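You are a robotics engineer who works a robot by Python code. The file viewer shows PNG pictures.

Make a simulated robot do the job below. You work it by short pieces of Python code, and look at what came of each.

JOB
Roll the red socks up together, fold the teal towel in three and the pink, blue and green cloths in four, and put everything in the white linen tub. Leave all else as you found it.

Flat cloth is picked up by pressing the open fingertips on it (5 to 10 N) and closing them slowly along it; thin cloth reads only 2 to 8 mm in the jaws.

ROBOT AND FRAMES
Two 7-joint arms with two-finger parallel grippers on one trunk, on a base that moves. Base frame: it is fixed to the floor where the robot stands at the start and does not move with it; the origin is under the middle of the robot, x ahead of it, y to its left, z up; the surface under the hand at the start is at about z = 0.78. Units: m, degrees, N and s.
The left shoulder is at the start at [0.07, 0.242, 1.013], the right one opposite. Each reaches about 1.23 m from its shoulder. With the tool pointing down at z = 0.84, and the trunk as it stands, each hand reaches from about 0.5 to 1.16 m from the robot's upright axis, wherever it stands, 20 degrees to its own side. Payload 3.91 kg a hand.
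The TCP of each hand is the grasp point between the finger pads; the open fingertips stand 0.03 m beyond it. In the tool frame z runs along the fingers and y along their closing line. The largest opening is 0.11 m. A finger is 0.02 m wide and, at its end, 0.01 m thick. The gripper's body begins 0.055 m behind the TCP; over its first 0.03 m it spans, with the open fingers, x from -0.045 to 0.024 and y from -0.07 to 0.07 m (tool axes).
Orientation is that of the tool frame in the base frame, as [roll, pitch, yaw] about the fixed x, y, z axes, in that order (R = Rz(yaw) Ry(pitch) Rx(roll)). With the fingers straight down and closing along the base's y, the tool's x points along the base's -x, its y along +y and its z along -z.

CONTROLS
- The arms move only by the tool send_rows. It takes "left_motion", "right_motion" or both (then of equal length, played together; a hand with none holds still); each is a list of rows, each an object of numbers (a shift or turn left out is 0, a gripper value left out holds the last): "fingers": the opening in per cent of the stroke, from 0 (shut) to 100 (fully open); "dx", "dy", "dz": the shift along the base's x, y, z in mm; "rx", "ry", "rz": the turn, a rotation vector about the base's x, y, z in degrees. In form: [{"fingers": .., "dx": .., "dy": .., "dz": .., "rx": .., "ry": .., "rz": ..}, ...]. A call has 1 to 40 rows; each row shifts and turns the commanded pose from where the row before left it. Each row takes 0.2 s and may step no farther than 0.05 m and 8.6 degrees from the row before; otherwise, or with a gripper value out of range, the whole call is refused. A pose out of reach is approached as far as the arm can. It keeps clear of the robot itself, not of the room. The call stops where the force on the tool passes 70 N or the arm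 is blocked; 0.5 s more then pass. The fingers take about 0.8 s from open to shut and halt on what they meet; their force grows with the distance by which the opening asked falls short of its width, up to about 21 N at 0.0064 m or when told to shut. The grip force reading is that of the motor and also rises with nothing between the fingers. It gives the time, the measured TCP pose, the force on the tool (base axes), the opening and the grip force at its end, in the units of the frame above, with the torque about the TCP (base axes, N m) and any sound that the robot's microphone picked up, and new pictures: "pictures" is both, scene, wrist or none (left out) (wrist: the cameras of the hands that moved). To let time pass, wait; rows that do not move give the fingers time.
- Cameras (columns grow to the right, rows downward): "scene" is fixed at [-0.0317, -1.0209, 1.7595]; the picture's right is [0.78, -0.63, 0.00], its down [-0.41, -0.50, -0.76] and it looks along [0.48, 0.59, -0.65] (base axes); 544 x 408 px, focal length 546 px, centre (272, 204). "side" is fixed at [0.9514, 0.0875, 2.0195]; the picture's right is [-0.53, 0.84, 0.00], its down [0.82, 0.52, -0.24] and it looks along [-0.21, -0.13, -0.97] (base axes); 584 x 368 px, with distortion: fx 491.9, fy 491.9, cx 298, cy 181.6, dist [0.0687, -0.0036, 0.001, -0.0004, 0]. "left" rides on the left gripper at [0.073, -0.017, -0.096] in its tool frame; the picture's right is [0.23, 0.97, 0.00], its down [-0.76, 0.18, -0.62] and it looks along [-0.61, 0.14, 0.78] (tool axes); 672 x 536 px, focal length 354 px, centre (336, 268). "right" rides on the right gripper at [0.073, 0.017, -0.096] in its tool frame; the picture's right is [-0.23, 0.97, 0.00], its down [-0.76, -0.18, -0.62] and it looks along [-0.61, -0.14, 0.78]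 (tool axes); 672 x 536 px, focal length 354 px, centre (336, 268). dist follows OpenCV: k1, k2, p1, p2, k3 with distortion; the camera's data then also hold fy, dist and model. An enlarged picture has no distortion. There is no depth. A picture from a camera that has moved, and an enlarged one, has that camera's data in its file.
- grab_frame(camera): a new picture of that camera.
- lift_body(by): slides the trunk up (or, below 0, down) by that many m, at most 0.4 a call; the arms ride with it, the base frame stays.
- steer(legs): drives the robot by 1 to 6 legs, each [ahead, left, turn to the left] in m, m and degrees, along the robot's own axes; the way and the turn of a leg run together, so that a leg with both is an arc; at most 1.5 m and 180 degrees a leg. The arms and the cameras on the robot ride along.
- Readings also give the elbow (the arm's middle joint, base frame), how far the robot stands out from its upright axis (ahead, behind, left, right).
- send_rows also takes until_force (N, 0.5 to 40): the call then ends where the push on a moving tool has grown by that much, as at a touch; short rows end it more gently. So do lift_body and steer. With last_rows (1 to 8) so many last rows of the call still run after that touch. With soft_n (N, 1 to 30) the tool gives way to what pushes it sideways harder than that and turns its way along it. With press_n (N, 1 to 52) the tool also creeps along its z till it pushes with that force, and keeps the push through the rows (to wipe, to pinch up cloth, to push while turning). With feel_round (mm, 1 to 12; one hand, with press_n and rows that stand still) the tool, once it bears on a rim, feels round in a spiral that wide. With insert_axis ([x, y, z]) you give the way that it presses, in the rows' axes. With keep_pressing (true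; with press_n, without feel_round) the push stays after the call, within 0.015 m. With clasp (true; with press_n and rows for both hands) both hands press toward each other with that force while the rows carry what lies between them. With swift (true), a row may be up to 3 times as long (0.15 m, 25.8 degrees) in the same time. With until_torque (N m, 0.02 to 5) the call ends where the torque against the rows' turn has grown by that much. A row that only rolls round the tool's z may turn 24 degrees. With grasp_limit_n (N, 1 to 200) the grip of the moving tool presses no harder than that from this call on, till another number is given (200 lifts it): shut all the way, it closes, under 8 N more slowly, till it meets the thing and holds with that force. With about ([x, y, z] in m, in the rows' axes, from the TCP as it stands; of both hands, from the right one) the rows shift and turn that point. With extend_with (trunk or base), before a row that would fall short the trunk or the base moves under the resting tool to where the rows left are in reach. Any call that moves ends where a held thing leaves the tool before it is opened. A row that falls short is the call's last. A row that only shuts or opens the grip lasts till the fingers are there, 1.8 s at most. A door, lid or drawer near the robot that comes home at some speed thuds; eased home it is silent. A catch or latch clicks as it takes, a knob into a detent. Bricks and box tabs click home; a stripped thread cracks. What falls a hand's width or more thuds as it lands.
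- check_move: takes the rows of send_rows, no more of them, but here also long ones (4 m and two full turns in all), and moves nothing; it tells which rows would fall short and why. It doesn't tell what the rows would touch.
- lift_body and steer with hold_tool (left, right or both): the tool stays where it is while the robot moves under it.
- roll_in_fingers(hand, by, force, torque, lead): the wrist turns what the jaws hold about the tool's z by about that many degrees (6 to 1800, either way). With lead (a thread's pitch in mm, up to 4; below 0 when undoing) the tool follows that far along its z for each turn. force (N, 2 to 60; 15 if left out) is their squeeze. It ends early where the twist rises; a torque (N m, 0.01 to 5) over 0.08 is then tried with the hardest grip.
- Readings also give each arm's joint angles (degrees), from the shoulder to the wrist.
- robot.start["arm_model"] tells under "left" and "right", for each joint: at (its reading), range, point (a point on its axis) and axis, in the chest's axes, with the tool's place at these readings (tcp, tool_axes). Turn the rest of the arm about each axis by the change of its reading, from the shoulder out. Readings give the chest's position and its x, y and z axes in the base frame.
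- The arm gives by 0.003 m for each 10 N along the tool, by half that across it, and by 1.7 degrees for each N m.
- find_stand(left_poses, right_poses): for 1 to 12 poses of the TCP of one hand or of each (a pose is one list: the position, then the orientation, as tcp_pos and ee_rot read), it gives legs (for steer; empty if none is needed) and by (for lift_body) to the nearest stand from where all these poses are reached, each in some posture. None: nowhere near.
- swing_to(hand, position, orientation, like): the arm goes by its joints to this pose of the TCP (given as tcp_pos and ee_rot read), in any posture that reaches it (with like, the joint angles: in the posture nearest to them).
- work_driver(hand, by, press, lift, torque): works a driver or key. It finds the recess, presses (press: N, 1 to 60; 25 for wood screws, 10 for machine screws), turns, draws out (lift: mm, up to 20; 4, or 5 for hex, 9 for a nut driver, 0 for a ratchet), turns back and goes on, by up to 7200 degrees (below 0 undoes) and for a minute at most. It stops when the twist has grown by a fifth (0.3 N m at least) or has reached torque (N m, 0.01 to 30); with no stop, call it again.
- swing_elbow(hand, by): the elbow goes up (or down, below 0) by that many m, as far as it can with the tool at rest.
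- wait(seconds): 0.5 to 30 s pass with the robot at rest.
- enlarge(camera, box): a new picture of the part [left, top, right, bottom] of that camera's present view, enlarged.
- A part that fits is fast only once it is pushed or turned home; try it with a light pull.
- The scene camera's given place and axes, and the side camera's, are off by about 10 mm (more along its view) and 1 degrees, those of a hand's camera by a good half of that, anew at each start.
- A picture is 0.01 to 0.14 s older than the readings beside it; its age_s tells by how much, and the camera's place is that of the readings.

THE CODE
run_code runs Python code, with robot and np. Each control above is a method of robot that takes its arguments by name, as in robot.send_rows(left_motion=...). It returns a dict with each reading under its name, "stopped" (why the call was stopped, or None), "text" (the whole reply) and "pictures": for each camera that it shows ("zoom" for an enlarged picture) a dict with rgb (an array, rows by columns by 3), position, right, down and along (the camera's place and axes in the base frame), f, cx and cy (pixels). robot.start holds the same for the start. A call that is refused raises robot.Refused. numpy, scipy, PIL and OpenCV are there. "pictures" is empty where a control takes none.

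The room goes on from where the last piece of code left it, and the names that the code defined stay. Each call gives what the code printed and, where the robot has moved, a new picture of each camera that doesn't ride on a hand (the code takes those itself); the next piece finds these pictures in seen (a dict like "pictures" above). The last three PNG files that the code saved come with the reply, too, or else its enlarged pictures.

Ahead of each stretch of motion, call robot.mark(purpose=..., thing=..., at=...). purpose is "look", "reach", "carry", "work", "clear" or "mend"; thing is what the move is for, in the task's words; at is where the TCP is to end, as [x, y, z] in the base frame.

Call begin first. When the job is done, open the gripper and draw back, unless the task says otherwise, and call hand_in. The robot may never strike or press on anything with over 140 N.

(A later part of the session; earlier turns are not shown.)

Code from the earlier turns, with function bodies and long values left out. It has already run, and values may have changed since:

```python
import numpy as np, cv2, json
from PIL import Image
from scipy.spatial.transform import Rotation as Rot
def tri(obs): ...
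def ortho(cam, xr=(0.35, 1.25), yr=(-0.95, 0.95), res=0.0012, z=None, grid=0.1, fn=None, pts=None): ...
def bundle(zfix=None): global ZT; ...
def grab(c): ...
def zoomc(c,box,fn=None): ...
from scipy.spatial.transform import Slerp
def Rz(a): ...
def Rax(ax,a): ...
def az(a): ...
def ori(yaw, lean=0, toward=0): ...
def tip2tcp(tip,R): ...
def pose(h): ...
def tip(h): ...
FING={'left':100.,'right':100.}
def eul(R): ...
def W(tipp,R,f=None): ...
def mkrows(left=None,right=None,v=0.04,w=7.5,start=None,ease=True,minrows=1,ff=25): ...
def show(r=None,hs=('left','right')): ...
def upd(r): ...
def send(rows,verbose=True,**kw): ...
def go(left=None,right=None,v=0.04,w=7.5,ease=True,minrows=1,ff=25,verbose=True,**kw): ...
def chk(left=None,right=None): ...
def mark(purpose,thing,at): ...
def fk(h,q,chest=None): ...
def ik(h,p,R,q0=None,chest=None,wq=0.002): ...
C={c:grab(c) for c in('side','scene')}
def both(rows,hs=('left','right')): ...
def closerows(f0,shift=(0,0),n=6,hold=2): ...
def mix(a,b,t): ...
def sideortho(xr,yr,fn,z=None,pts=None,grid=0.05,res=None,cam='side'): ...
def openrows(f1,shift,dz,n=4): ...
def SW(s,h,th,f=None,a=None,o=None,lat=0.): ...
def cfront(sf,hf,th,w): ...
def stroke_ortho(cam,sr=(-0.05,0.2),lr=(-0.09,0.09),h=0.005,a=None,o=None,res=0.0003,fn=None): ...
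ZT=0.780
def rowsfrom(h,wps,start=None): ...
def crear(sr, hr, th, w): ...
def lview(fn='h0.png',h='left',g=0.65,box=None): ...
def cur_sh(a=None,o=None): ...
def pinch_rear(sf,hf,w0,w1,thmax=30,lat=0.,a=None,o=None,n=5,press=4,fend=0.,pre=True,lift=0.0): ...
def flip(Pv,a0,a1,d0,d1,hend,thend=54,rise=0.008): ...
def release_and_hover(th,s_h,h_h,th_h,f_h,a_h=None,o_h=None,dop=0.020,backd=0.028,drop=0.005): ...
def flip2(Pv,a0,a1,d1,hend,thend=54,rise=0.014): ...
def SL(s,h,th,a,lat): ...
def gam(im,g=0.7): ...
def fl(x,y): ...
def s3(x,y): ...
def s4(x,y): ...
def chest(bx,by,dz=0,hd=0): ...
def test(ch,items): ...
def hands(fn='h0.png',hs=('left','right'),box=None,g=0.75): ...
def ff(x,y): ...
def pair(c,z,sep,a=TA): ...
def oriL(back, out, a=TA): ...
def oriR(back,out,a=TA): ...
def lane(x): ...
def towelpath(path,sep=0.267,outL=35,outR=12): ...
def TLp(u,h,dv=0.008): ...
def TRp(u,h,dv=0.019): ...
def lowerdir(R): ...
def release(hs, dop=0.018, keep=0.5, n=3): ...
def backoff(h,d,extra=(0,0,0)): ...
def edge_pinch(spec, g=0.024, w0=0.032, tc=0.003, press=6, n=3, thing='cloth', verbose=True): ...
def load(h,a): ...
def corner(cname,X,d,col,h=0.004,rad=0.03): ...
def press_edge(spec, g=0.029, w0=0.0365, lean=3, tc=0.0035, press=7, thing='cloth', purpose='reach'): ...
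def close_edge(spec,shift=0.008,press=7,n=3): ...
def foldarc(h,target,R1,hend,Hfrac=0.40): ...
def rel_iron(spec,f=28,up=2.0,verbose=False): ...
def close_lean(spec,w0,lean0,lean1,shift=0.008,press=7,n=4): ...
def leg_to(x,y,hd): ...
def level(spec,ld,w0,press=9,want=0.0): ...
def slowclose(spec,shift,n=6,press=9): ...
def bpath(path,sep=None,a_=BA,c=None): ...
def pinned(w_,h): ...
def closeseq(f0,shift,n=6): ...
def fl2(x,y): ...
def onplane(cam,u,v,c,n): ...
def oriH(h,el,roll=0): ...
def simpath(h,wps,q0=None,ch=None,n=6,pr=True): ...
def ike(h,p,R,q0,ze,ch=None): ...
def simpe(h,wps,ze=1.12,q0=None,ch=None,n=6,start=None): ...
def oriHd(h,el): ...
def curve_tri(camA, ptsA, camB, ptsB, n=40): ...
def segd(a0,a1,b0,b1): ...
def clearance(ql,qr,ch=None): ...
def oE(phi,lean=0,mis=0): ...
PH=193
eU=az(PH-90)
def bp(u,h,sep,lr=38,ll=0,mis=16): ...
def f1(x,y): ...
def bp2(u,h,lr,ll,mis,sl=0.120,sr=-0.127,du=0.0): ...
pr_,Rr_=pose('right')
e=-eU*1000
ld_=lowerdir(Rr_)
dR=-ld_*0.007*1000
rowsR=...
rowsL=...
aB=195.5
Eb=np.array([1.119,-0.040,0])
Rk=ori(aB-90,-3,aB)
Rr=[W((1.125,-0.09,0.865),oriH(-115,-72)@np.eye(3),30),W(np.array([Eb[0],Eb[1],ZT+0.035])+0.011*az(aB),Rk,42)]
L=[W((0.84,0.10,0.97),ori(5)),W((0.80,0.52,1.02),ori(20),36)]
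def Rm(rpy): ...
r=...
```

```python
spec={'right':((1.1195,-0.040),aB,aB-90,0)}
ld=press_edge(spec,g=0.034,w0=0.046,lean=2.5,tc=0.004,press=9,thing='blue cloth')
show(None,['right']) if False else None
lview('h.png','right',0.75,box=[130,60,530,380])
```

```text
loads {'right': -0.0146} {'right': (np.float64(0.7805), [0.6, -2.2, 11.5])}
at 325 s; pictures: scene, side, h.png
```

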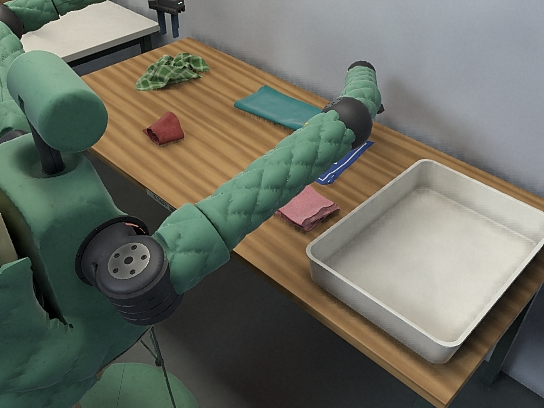

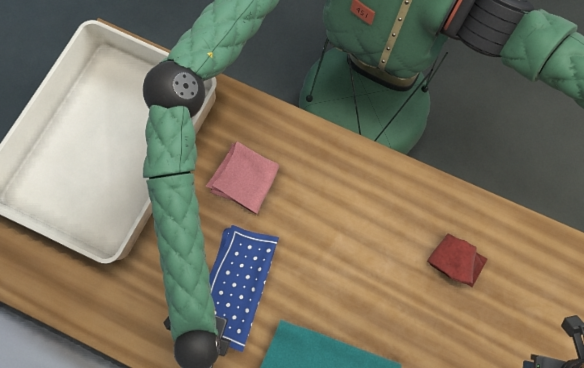

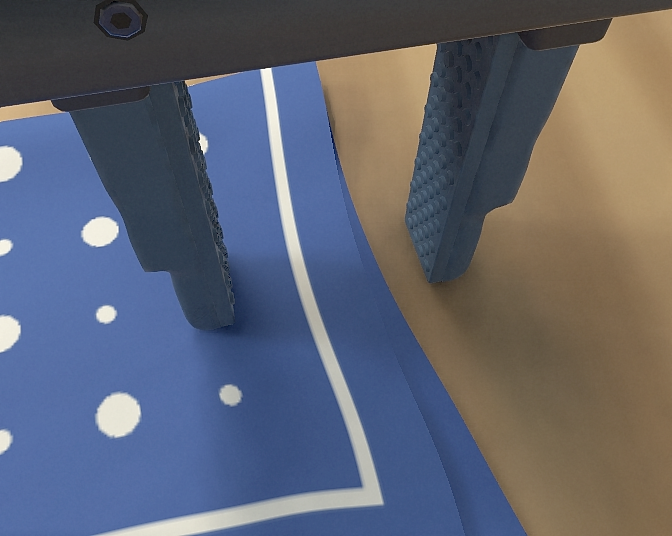

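```python
r=slowclose(spec,0.014,n=7,press=8)
lview('h.png','right',0.75,box=[130,60,530,380])
```

```text
rows 11 wall 18s
t 332.6 stopped None
  right tip [1.0957, -0.0475, 0.7809] rot [177.4, -0.1, -74.3] F [-0.2, 1.3, 8.3] op 0.0081 g 11.5 q [106.1, 5.4, -126.1, 55.6, -54.9, 74.7, 117.1]
   ["right joints allow a turn about the tool's z of: [60.0, -290.0]"]
at 333 s; pictures: scene, side, h.png
```

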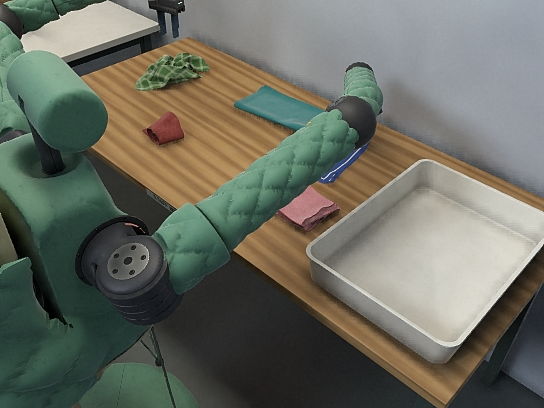

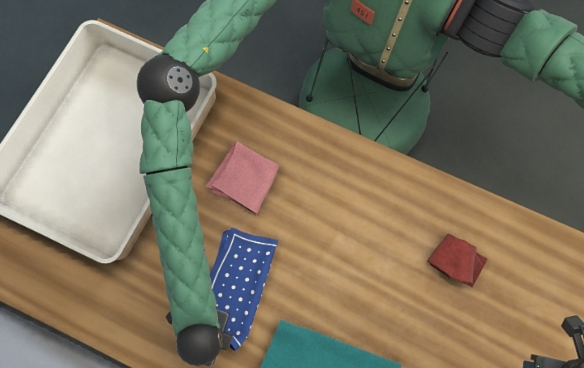

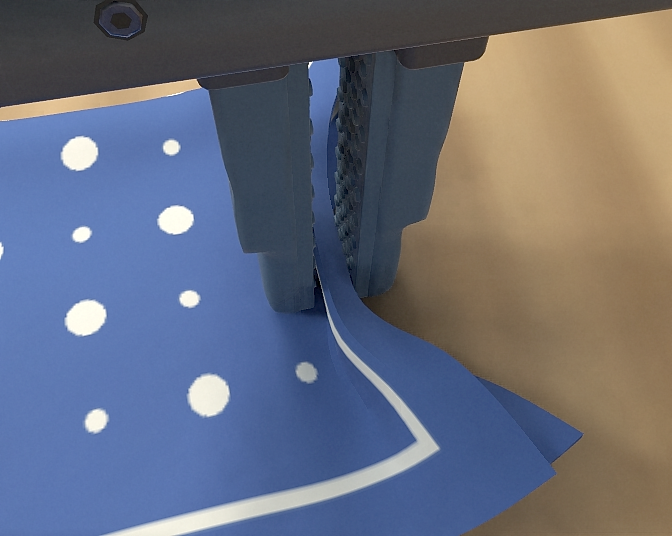

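```python
sideortho((0.8,1.22),(-0.25,0.12),'so0.png')
c1=corner('side',(0.835,-0.05,0),az(150)[:2],'blue'); c2=corner('side',(0.872,-0.168,0),az(240)[:2],'blue'); print(c1,c2)
mid=(c1+c2)/2; print(mid, np.degrees(np.arctan2(*(tip('right')-mid)[1::-1])))
```

```text
[ 0.8392 -0.0471  0.784 ] [ 0.8758 -0.1638  0.784 ]
[ 0.8575  -0.10545  0.784  ] 13.66900565067501
at 333 s; pictures: so0.png
```

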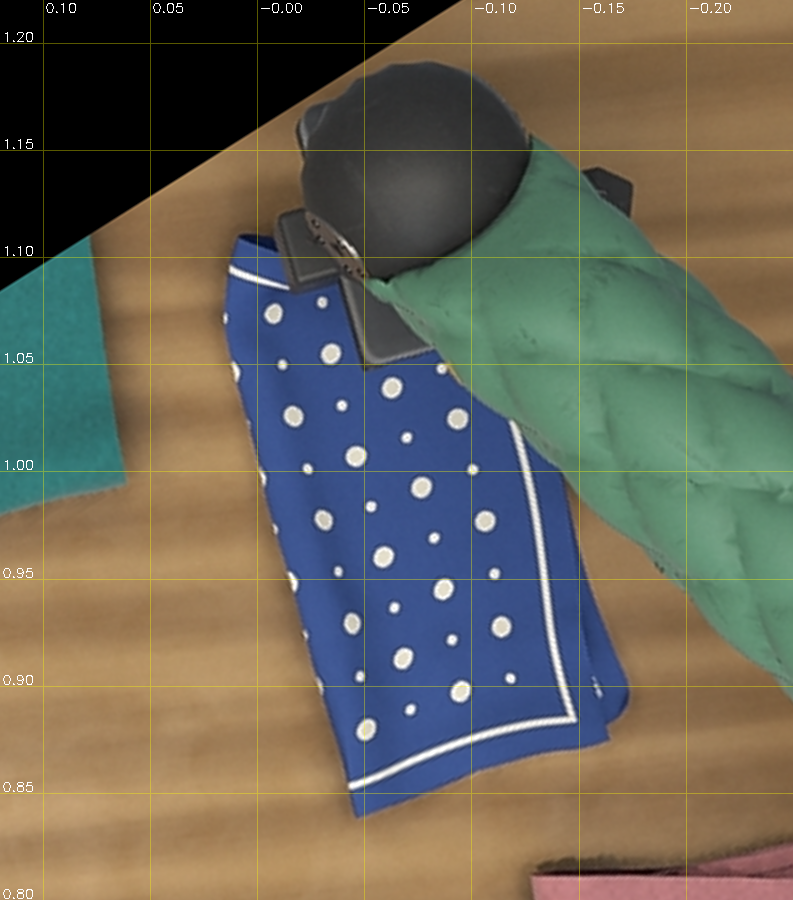

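```python
tgt=np.array([0.863,-0.111,0])+0.039*az(aB-180)
arc=foldarc('right',tgt,ori(aB-90,0,aB),0.018,Hfrac=0.42)
r=chk(right=arc)
if 'every row' in r['text']:
    mark('work','blue cloth',arc[-1][0])
    r=go(right=arc,v=0.018,w=6)
    lview('h.png','right',0.75)
    sideortho((0.78,1.12),(-0.25,0.09),'so.png')
    C['scenez']=zoomc('scene',[270,115,390,205]); Image.fromarray(gam(C['scenez']['rgb'],0.8)).save('scz.png')
```

```text
check 6 every row is in reach
rows 17 wall 12s
t 336.4 stopped None
  right tip [0.9003, -0.1005, 0.7935] rot [-179.9, -0.3, -74.8] F [0.6, 0.6, -0.1] op 0.0059 g 6.7 q [120.3, 18.9, -130.1, 97.4, -62.0, 60.5, 139.1]
   ["right joints allow a turn about the tool's z of: [40.0, -310.0]"]
at 337 s; pictures: scene, side, h.png, so.png, scz.png
```

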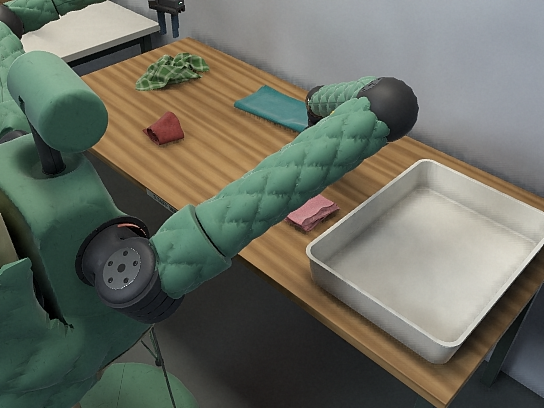

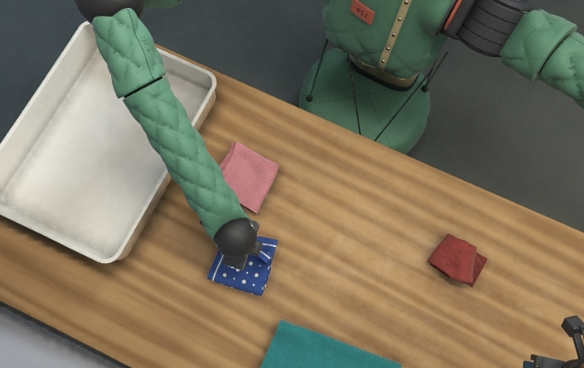

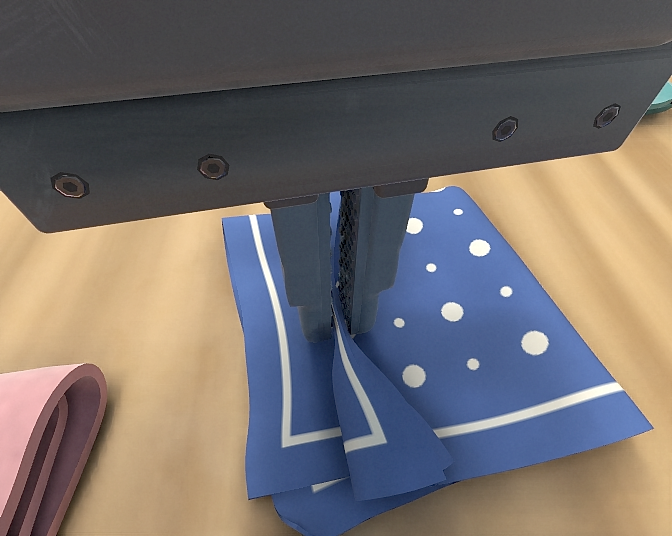

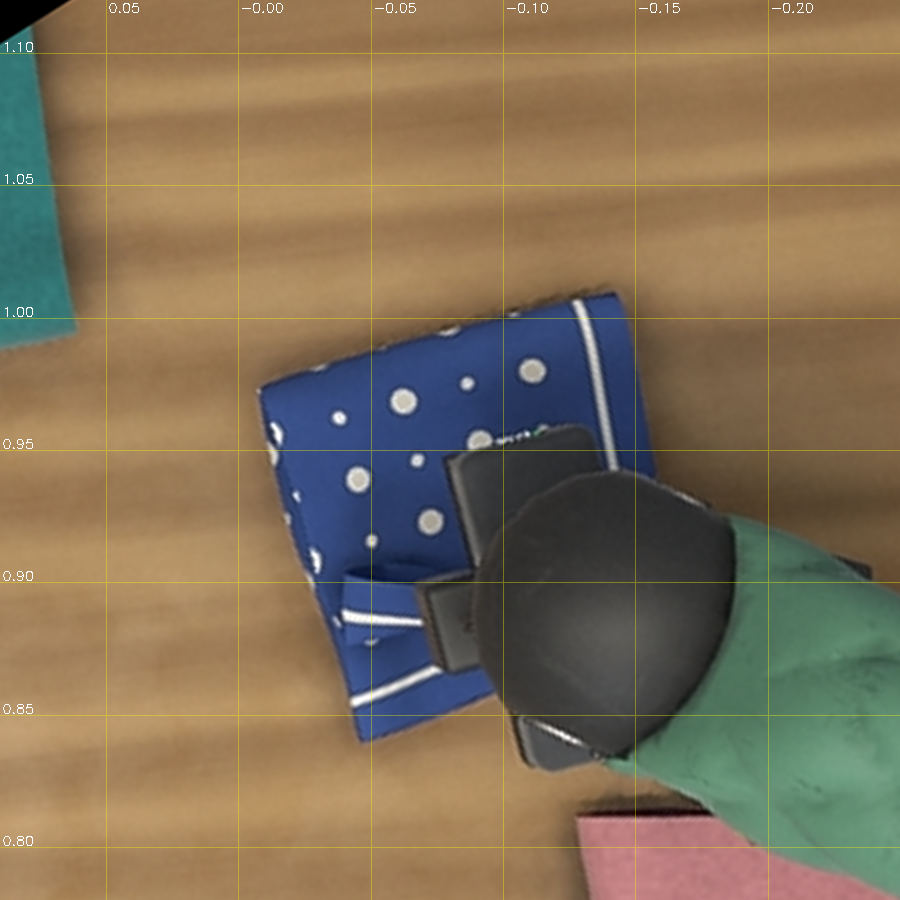

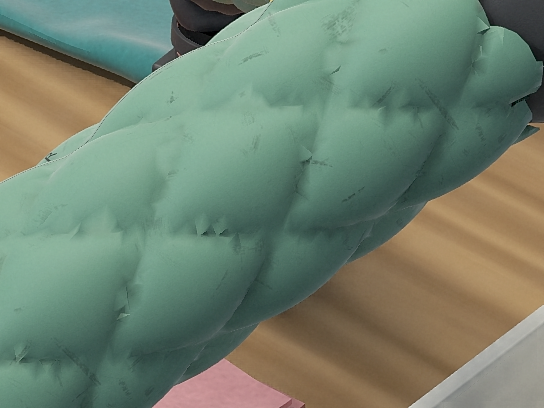

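```python
e=az(aB)
seq=[(3,-3,20.),(6,-1.5,None),(9,0,None),(10,0,None),(10,0,None),(9,0,None),(6,1,None),(2,10,None),(0,22,None),(0,22,None)]
rows=[]
for d,dz_,f in seq:
    row=dict(dx=float(e[0]*d),dy=float(e[1]*d),dz=float(dz_))
    if f: row['fingers']=f
    rows.append(row)
mark('work','blue cloth',pose('right')[0]+0.055*e)
r=send({'right_motion':rows})
lview('h.png','right',0.75)
sideortho((0.78,1.12),(-0.25,0.09),'so.png')
```

```text
rows 10 wall 7s
t 339.3 stopped None
  right tip [0.8475, -0.1151, 0.8443] rot [180.0, -0.3, -74.8] F [0.3, 0.2, -0.5] op 0.0222 g 0.0 q [126.1, 22.0, -129.4, 105.2, -60.9, 61.6, 142.2]
   ["right joints allow a turn about the tool's z of: [40.0, -320.0]"]
at 339 s; pictures: scene, side, h.png, so.png
```

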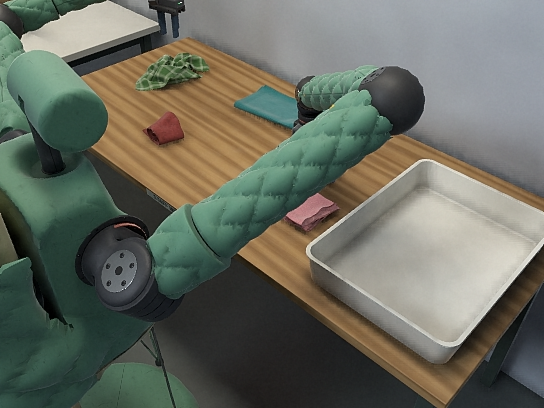

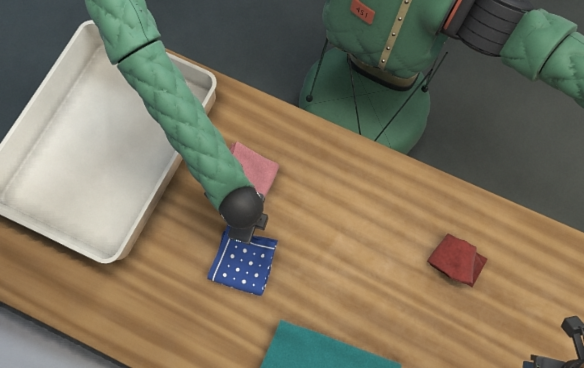

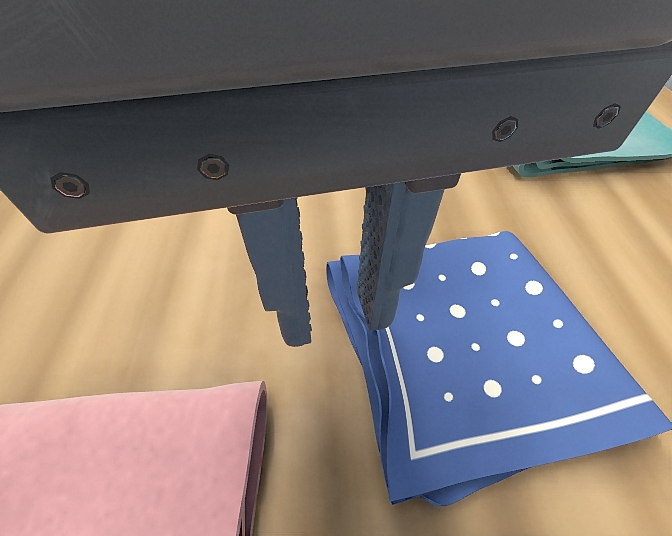

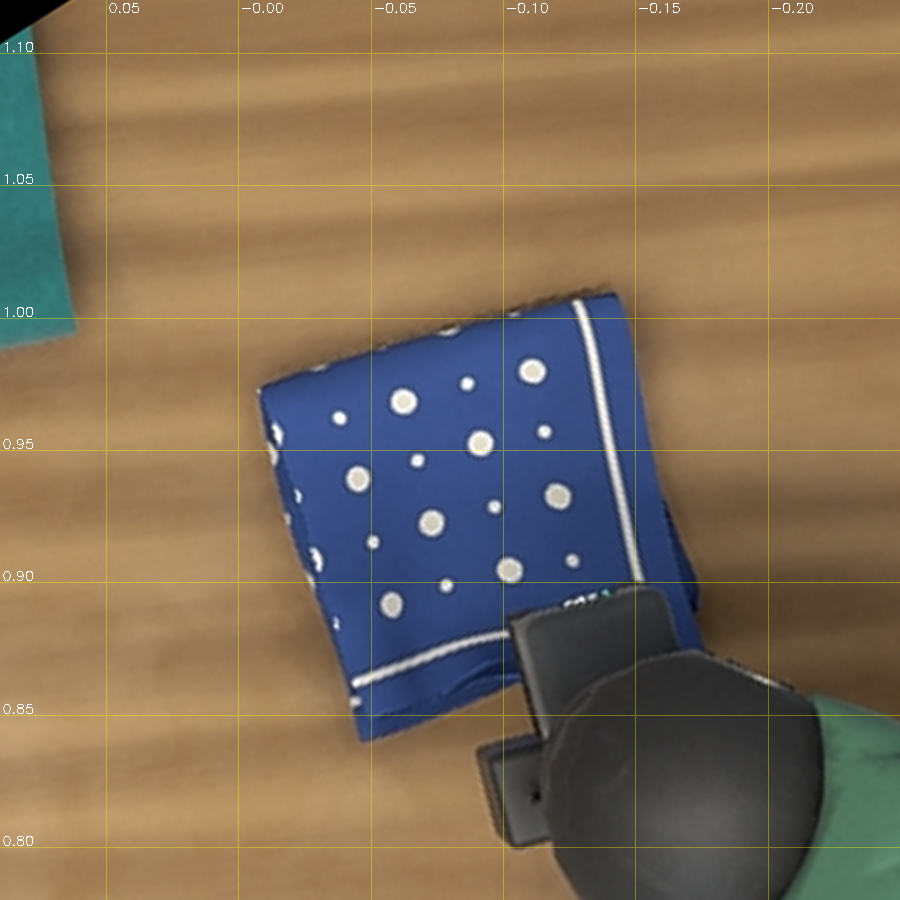

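```python
C['scenez']=zoomc('scene',[127,40,217,107]); Image.fromarray(gam(C['scenez']['rgb'],0.8)).resize((1088,816),Image.LANCZOS).save('scz.png')
C['leftz']=zoomc('left',[270,85,590,340]); Image.fromarray(gam(C['leftz']['rgb'][::-1,::-1],0.75)).resize((1344,1072),Image.LANCZOS).save('lz.png')
ortho(C['scenez'],(0.66,1.08),(0.52,0.92),0.00047,ZT+0.008,0.05,'go.png');
```

```text
at 339 s; pictures: scz.png, lz.png, go.png
```

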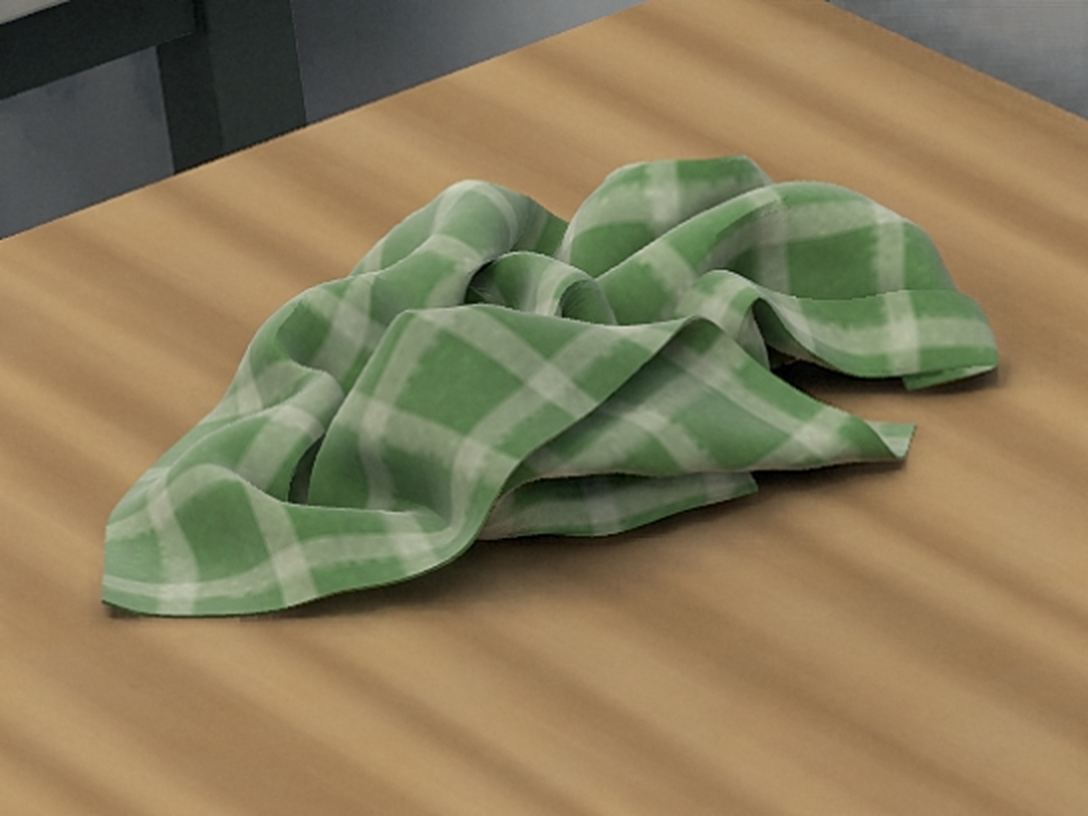

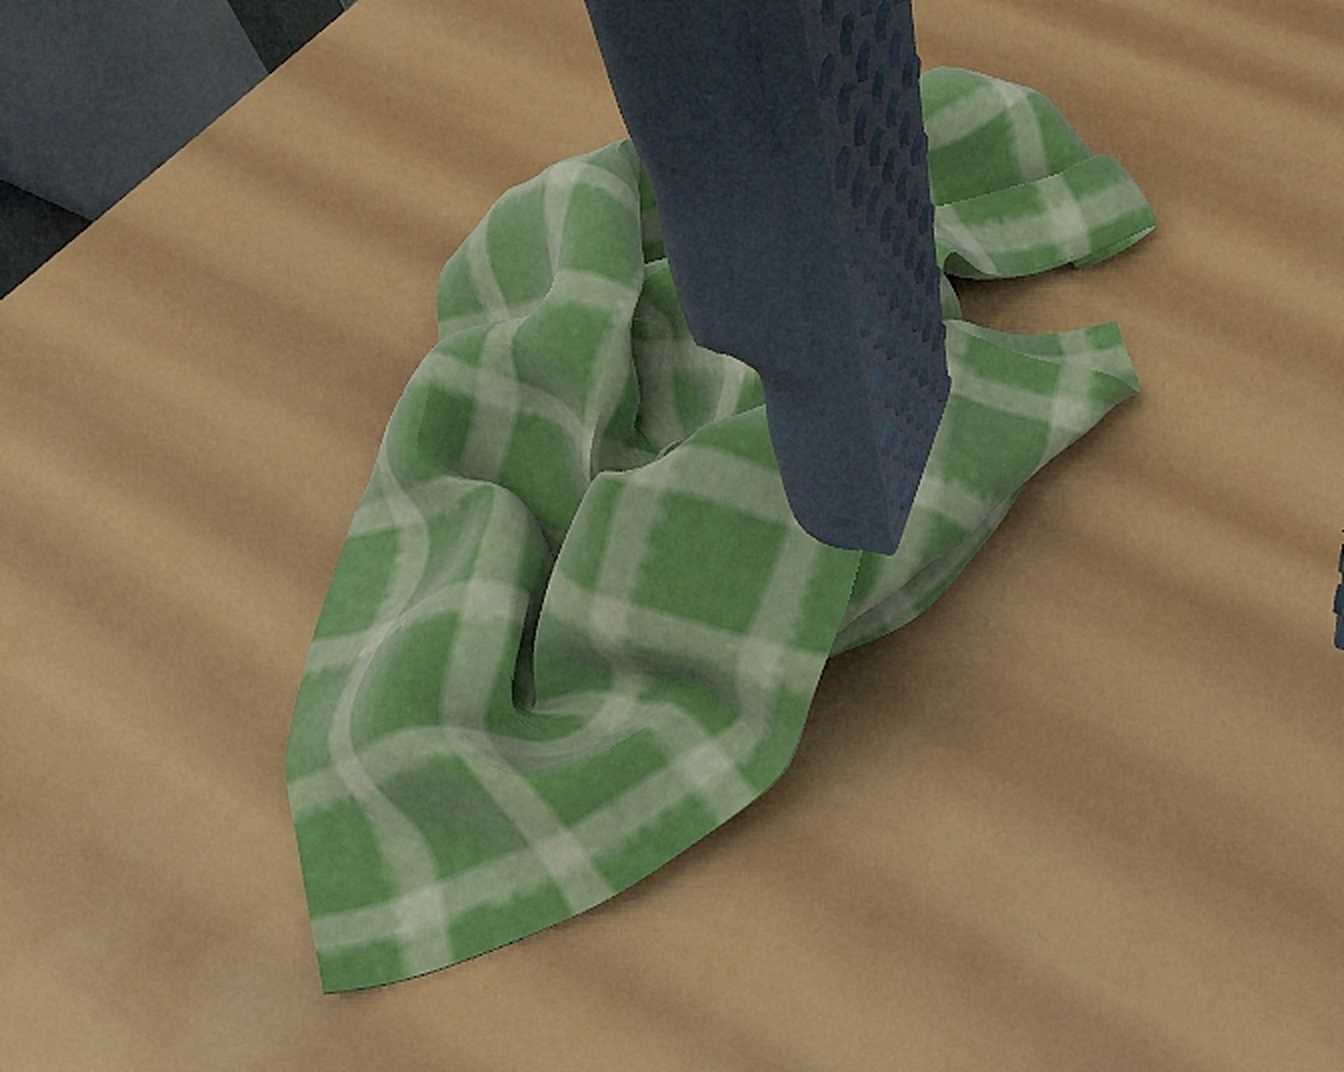

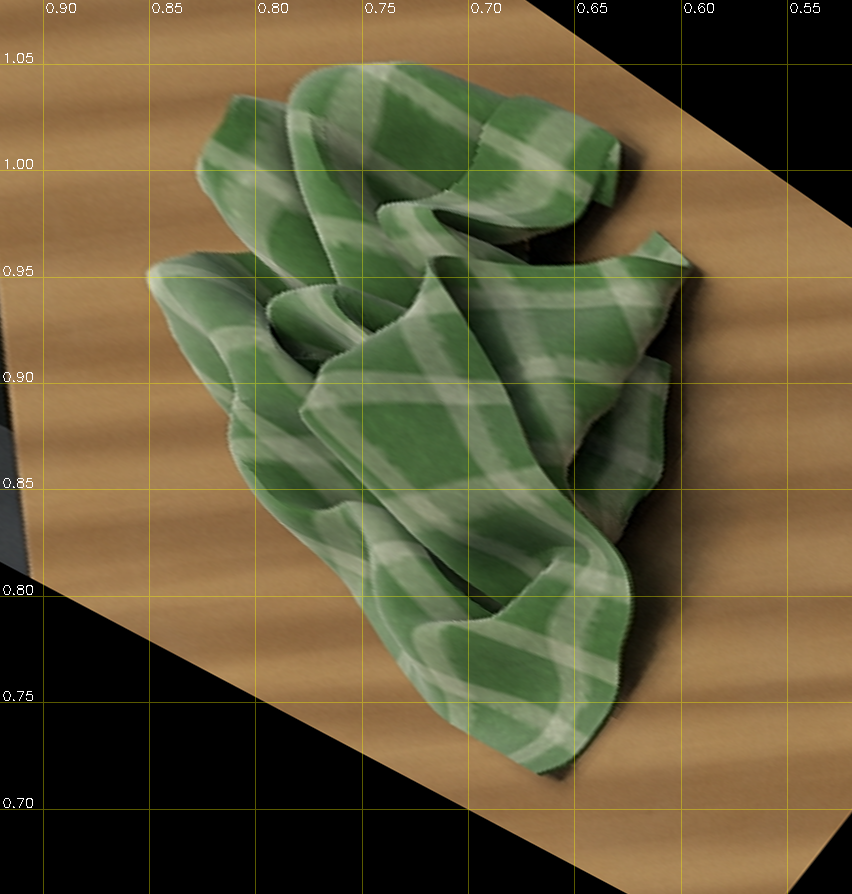

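```python
prs={'G1':((103,600),(324,993)),'s1':((177,614),(432,972)),'s2':((297,603),(595,905)),'s3':((428,570),(752,797)),'s4':((490,500),(822,675)),
 'G2':((916,425),(1118,323)),'G2fold':((905,461),(1140,390)),'G4':((906,389),(1076,268)),'G4fold':((998,366),(1157,227)),'x1':((177,594),(424,915)),'x2':((292,562),(558,850)),'x3':((412,528),(700,765)),'xg2':((815,438),(1068,410)),'Eb1':((104,580),(314,932))}
G={}
for k,(a,b) in prs.items():
    X,e=tri([(C['scenez'],a[0]/2,a[1]/2),(C['leftz'],*fl2(*b))]); G[k]=X; print(k,np.round(X-[0,0,ZT],4),e)
print([round(np.linalg.norm(G[a]-G[b]),4) for a,b in (('G1','s1'),('s1','s2'),('s2','s3'),('s3','s4'),('x1','x2'),('x2','x3'))])
C['scenez2']=zoomc('scene',[172,55,217,89]); Image.fromarray(gam(C['scenez2']['rgb'],0.7)).resize((1088,816),Image.LANCZOS).save('scz.png')
```

```text
G1 [0.7187 0.6711 0.0056] [array([0.7, 0.5]), array([ 0.8, -0.2])]
s1 [0.7348 0.656  0.0019] [array([0.8, 0.5]), array([ 0.8, -0.2])]
s2 [0.7649 0.6346 0.0046] [array([2.1, 0.5]), array([ 2.5, -1. ])]
s3 [0.8023 0.6188 0.0102] [array([3.3, 0.1]), array([ 3.7, -1.9])]
s4 [0.829  0.6191 0.0255] [array([ 7.4, -1. ]), array([ 8.1, -4.9])]
G2 [0.979  0.6231 0.001 ] [array([0.5, 0.1]), array([ 0.3, -0.3])]
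G2fold [0.9618 0.6044 0.0011] [array([-0.2,  0.6]), array([-0.3,  0.4])]
G4 [0.9903 0.6456 0.001 ] [array([0.5, 0.1]), array([ 0.3, -0.3])]
G4fold [1.0153 0.6307 0.0067] [array([-0.3,  0.8]), array([-0.3,  0.5])]
x1 [0.742  0.6679 0.0011] [array([1.8, 0.7]), array([ 2.2, -0.7])]
x2 [0.7698 0.647  0.0116] [array([-0.1,  0.4]), array([-0.4,  0.2])]
x3 [0.8017 0.6293 0.0198] [array([-0.5,  0.4]), array([-0.8,  0.4])]
xg2 [0.9364 0.6139 0.0136] [array([0.7, 0.1]), array([ 0.5, -0.4])]
Eb1 [0.7261 0.6843 0.0043] [array([0.9, 0.6]), array([ 1. , -0.2])]
[np.float64(0.0224), np.float64(0.037), np.float64(0.0411), np.float64(0.0307), np.float64(0.0364), np.float64(0.0374)]
at 339 s; pictures: scz.png
```

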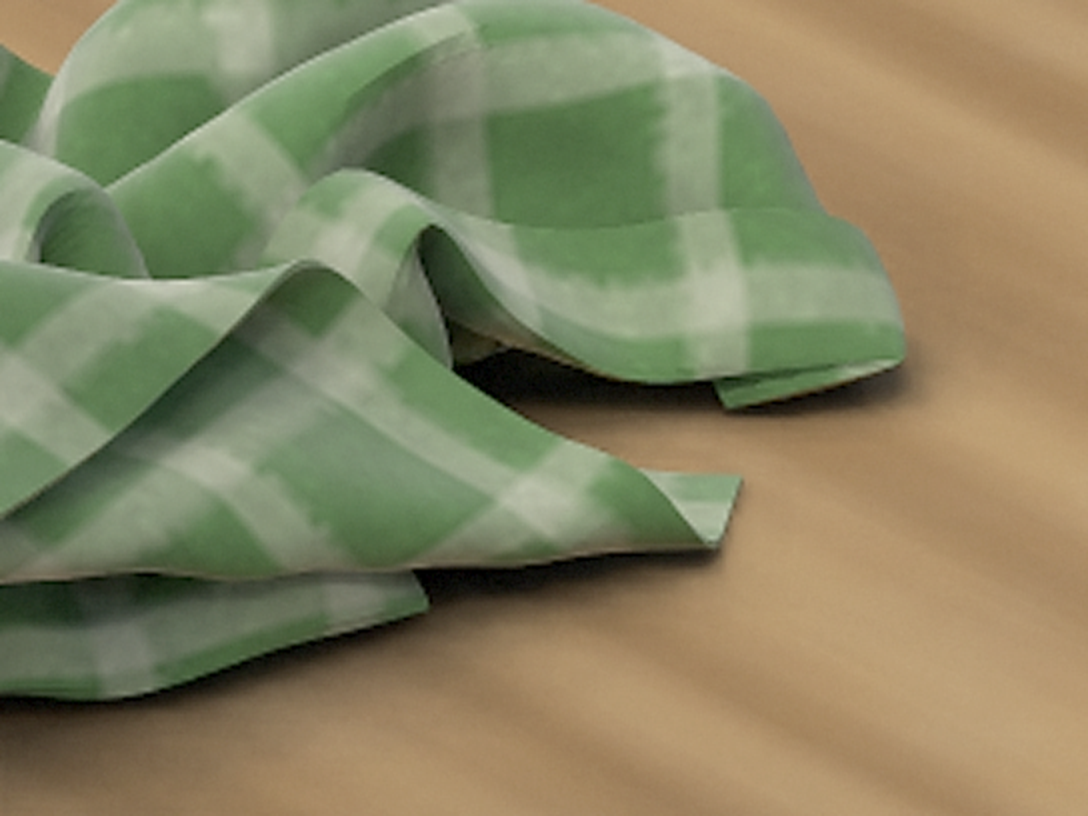

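```python
def tq(ch,name,h,t,R,q0):
    q,e=ik(h,tip2tcp(np.array(t,float),R),R,q0,ch); print('  %-9s %-5s %.2f'%(name,h,e),np.round(q).astype(int).tolist(),'elb',np.round(fk(h,q,ch)[2][3],2)); return q
for bx,by,hd in ((0.0,0.07,6),(0.02,0.05,5)):
    ch=chest(bx,by,0,hd); print(bx,by,hd)
    q=tq(ch,'pinch','left',(0.735,0.675,0.782),ori(-123),[130,70,-117,92,103,-100,-100])
    q=tq(ch,'lift','left',(0.80,0.55,1.15),ori(-135),q)
    q=tq(ch,'hang','left',(0.72,0.20,1.28),ori(-160),q)
    q=tq(ch,'spread','left',(0.59,0.225,1.10),ori(97),[*q[:6],140])
    q=tq(ch,'apex','left',(0.77,0.245,0.92),ori(97),q)
    q=tq(ch,'end','left',(0.60,0.225,0.79),Rax(az(97),-15)@ori(97),q)
    q=tq(ch,'grasp2','right',(0.70,0.15,1.0),oriHd(100,-5),[100,45,-100,100,0,55,100])
    q=tq(ch,'spread','right',(0.625,-0.075,1.10),ori(97),[110,50,-100,100,-70,90,140])
    q=tq(ch,'apex','right',(0.81,-0.055,0.92),ori(97),q)
    q=tq(ch,'end','right',(0.635,-0.075,0.79),Rax(az(97),-40)@ori(97),q)
```

```text
0.0 0.07 6
  pinch     left  0.00 [111, 62, -121, 92, 100, -78, -103] elb [0.26 0.81 1.1 ]
  lift      left  0.00 [127, 45, -111, 76, 113, -102, -112] elb [0.34 0.71 1.25]
  hang      left  0.00 [133, 25, -100, 81, 127, -105, -109] elb [0.4  0.55 1.35]
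  spread    left  0.00 [131, 39, -104, 114, 124, -90, 162] elb [0.35 0.66 1.3 ]
  apex      left  0.00 [116, 32, -112, 98, 111, -80, 151] elb [0.45 0.62 1.21]
  end       left  0.00 [61, 38, -60, 130, 63, -111, 169] elb [0.41 0.66 0.81]
  grasp2    right 0.00 [96, 50, -96, 111, -1, 33, 92] elb [ 0.51 -0.51  1.05]
  spread    right 0.00 [124, 51, -95, 115, -61, 100, 155] elb [ 0.44 -0.53  1.22]
  apex      right 0.00 [110, 43, -103, 99, -76, 88, 142] elb [ 0.53 -0.47  1.14]
  end       right 0.77 [74, 61, -81, 141, -136, 85, 169] elb [ 0.43 -0.58  0.94]
0.02 0.05 5
  pinch     left  0.00 [113, 66, -122, 94, 99, -79, -104] elb [0.26 0.8  1.09]
  lift      left  0.00 [129, 49, -112, 79, 113, -103, -112] elb [0.34 0.71 1.24]
  hang      left  0.00 [134, 29, -101, 85, 128, -105, -108] elb [0.4  0.56 1.35]
  spread    left  0.00 [133, 43, -105, 117, 125, -90, 162] elb [0.35 0.66 1.3 ]
  apex      left  0.00 [118, 36, -113, 102, 111, -80, 151] elb [0.45 0.62 1.21]
  end       left  0.00 [59, 41, -57, 133, 64, -112, 169] elb [0.41 0.66 0.81]
  grasp2    right 0.00 [95, 47, -96, 113, -2, 30, 92] elb [ 0.53 -0.52  1.05]
  spread    right 0.00 [124, 49, -95, 117, -60, 99, 157] elb [ 0.46 -0.54  1.23]
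  apex      right 0.00 [110, 41, -103, 101, -75, 88, 145] elb [ 0.54 -0.48  1.15]
  end       right 1.68 [70, 56, -76, 141, -136, 91, 169] elb [ 0.47 -0.58  0.91]
at 339 s; pictures: none, as the robot has not moved
```

```python
ch=None
q=tq(ch,'pinch','left',(0.735,0.675,0.782),ori(-123),[120,70,-117,92,103,-90,-100])
q=tq(ch,'lift','left',(0.80,0.55,1.15),ori(-135),q)
q=tq(ch,'hang','left',(0.86,0.05,1.30),ori(-160),q)
q=tq(ch,'spread','left',(0.60,0.225,1.10),ori(97),[*q[:6],140])
q=tq(ch,'apex','left',(0.78,0.245,0.92),ori(97),q)
q=tq(ch,'end','left',(0.61,0.225,0.79),ori(97),q)
q=tq(ch,'grasp2','right',(0.84,0.0,1.02),oriH(100,-5),[100,45,-100,100,0,55,-90])
q=tq(ch,'spread','right',(0.635,-0.075,1.10),ori(-83),[110,50,-100,100,-70,90,-30])
q=tq(ch,'apex','right',(0.82,-0.055,0.92),ori(-83),q)
q=tq(ch,'end','right',(0.645,-0.075,0.79),oriR(35,0,7),q)
L=[W((0.76,0.62,0.93),ori(-50)),W((0.735,0.68,0.835),ori(-123,-2,-33),42)]
Rr=[W((0.86,-0.16,0.93),oriH(-10,-90)),W((0.87,-0.22,1.02),oriH(55,-90),30)]
simpath('left',L); simpath('right',Rr); r=chk(L,Rr)
```

```text
pinch     left  0.00 [117, 82, -121, 89, 93, -86, -121] elb [0.24 0.65 1.04]
  lift      left  0.00 [134, 64, -112, 80, 105, -111, -124] elb [0.34 0.6  1.18]
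  hang      left  0.00 [133, 29, -100, 76, 124, -109, -113] elb [0.52 0.37 1.34]
  spread    left  0.00 [136, 67, -102, 126, 122, -104, 154] elb [0.31 0.61 1.18]
  apex      left  0.00 [119, 60, -111, 113, 105, -89, 144] elb [0.41 0.58 1.14]
  end       left  0.00 [114, 72, -116, 137, 92, -82, 156] elb [0.32 0.63 1.07]
  grasp2    right 0.00 [99, 40, -98, 104, 3, 33, -90] elb [ 0.65 -0.66  1.07]
  spread    right 0.00 [125, 29, -91, 116, -55, 91, -6] elb [ 0.61 -0.57  1.29]
  apex      right 0.00 [112, 25, -102, 103, -71, 83, -19] elb [ 0.68 -0.53  1.19]
  end       right 0.00 [102, 25, -106, 140, -124, 89, 25] elb [ 0.7  -0.54  1.1 ]
left [0.76 0.62 0.96] err 0.00 [126, 78, -118, 90, 97, -97, -43]
left [0.734 0.681 0.865] err 0.00 [121, 83, -120, 88, 95, -89, -122]
right [ 0.86 -0.16  0.96] err 0.00 [124, 30, -119, 103, -63, 75, 75]
right [ 0.87 -0.22  1.05] err 0.00 [123, 37, -109, 100, -65, 88, 6]
check 18 every row is in reach
at 339 s; pictures: scene, side
```

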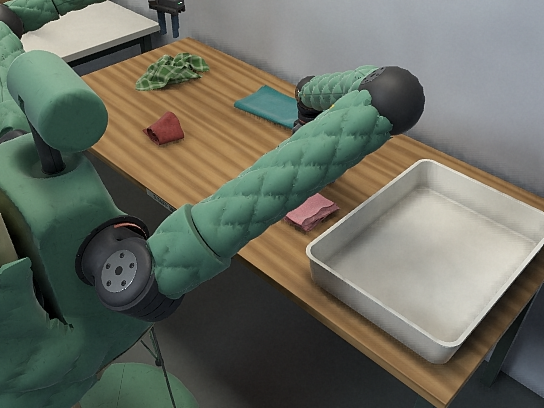

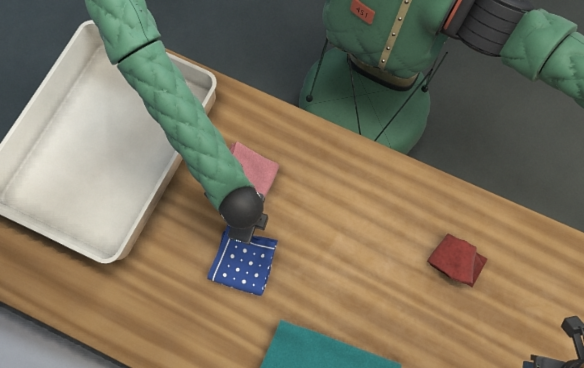

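```python
mark('reach','green cloth',L[-1][0])
r=go(L,Rr,v=0.045,w=8.2)
lview('h.png','left',0.75)
ortho(C['left'],(0.68,0.85),(0.59,0.77),0.0002,ZT+0.003,0.02,'go.png');
sideortho((0.62,1.12),(-0.35,0.15),'so.png');
```

```text
rows 19 wall 4s
t 344.2 stopped None
  left tip [0.7337, 0.6794, 0.8351] rot [178.1, 0.4, 57.0] F [-0.1, 0.3, -0.1] op 0.0459 g 0.0 q [120.0, 84.0, -117.3, 89.3, 94.1, -90.7, -121.7]
  right tip [0.8699, -0.2204, 1.0191] rot [-179.8, 0.5, 55.0] F [0.4, 0.6, -0.5] op 0.0322 g 0.0 q [122.9, 37.8, -108.3, 100.8, -64.5, 88.5, 6.8]
   ["left joints allow a turn about the tool's z of: [50.0, -290.0]", "right joints allow a turn about the tool's z of: [180.0, -180.0]"]
at 344 s; pictures: scene, side, h.png, go.png, so.png
```

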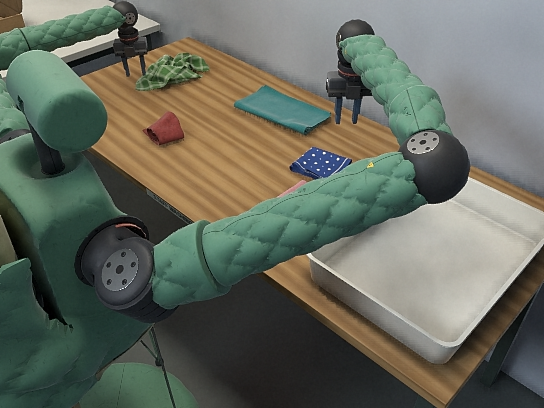

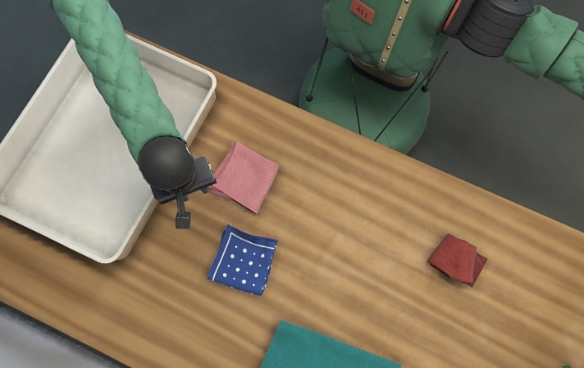

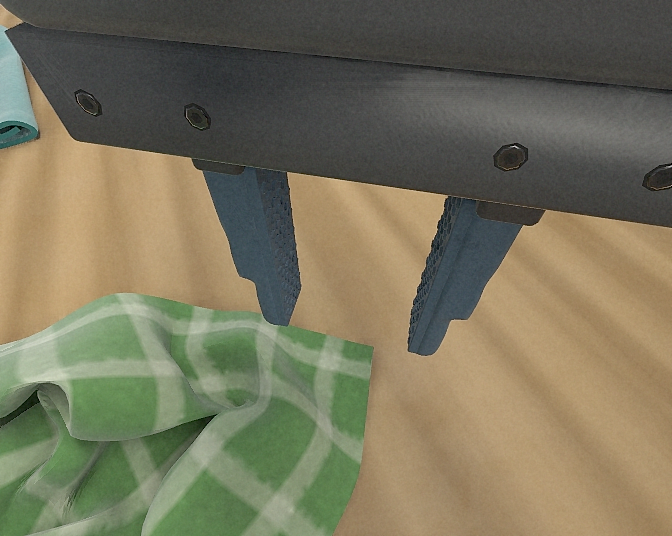

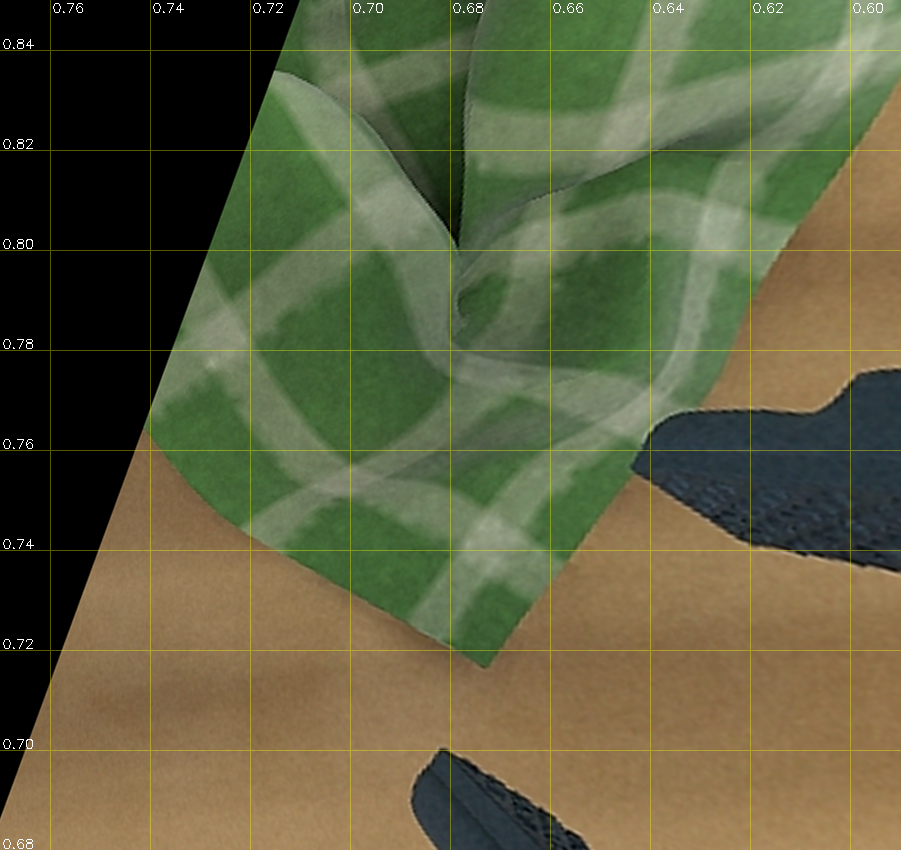

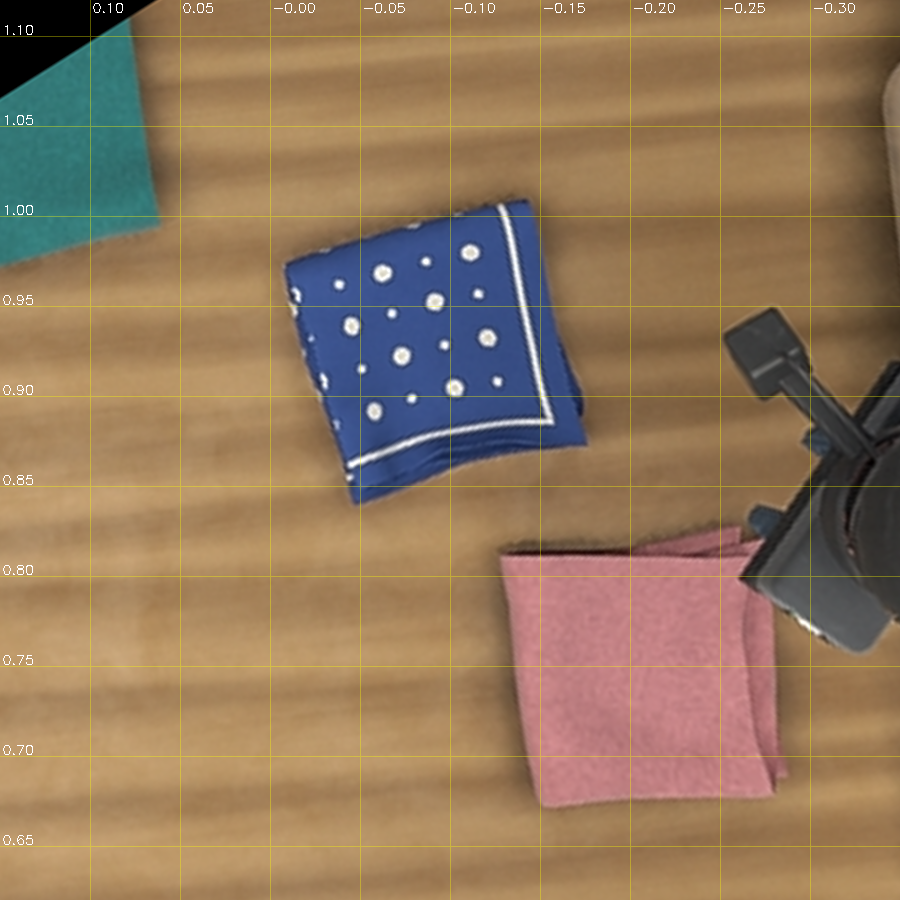

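```python
aG=-32
spec={'left':((0.726,0.6865),aG,aG-90,0)}
ld=press_edge(spec,g=0.031,w0=0.044,lean=1.0,tc=0.003,press=9,thing='green cloth')
lview('h.png','left',0.75,box=[130,60,530,380])
```

```text
loads {'left': 0.0305} {'left': (np.float64(0.7812), [-2.4, 0.1, 10.1])}
at 347 s; pictures: scene, side, h.png
```

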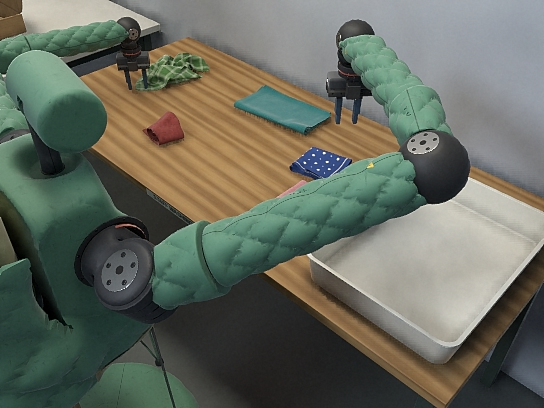

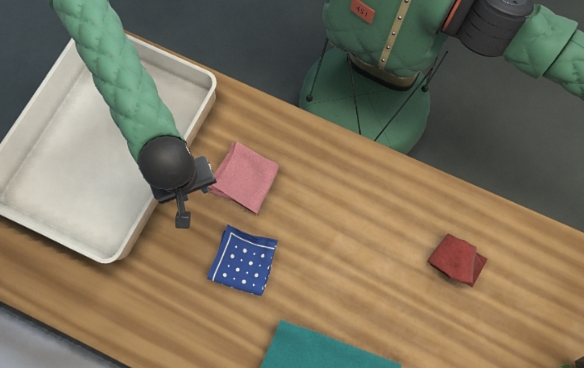

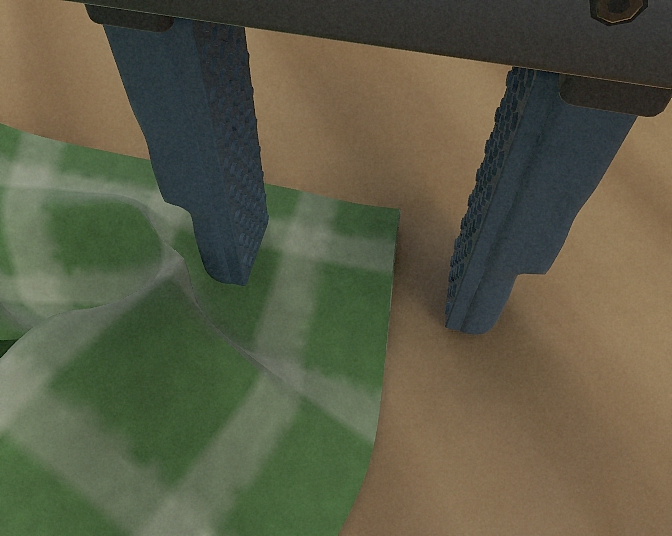

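```python
rows=closeseq(FING['left'],0.018*az(aG),7)
rv=-0.35*np.cross([0,0,1],az(aG))
for k in range(3): rows[k].update(rx=float(rv[0]),ry=float(rv[1]))
r=send({'left_motion':rows},press_n=8)
lview('h.png','left',0.75,box=[130,60,530,380])
```

```text
rows 11 wall 39s
t 354.1 stopped None
  left tip [0.7499, 0.6723, 0.7816] rot [177.6, 0.0, 58.1] F [-0.7, 1.3, 9.1] op 0.0041 g 2.1 q [113.7, 82.7, -116.8, 88.7, 94.0, -84.3, -120.1]
   ["left joints allow a turn about the tool's z of: [50.0, -290.0]"]
at 354 s; pictures: scene, side, h.png
```

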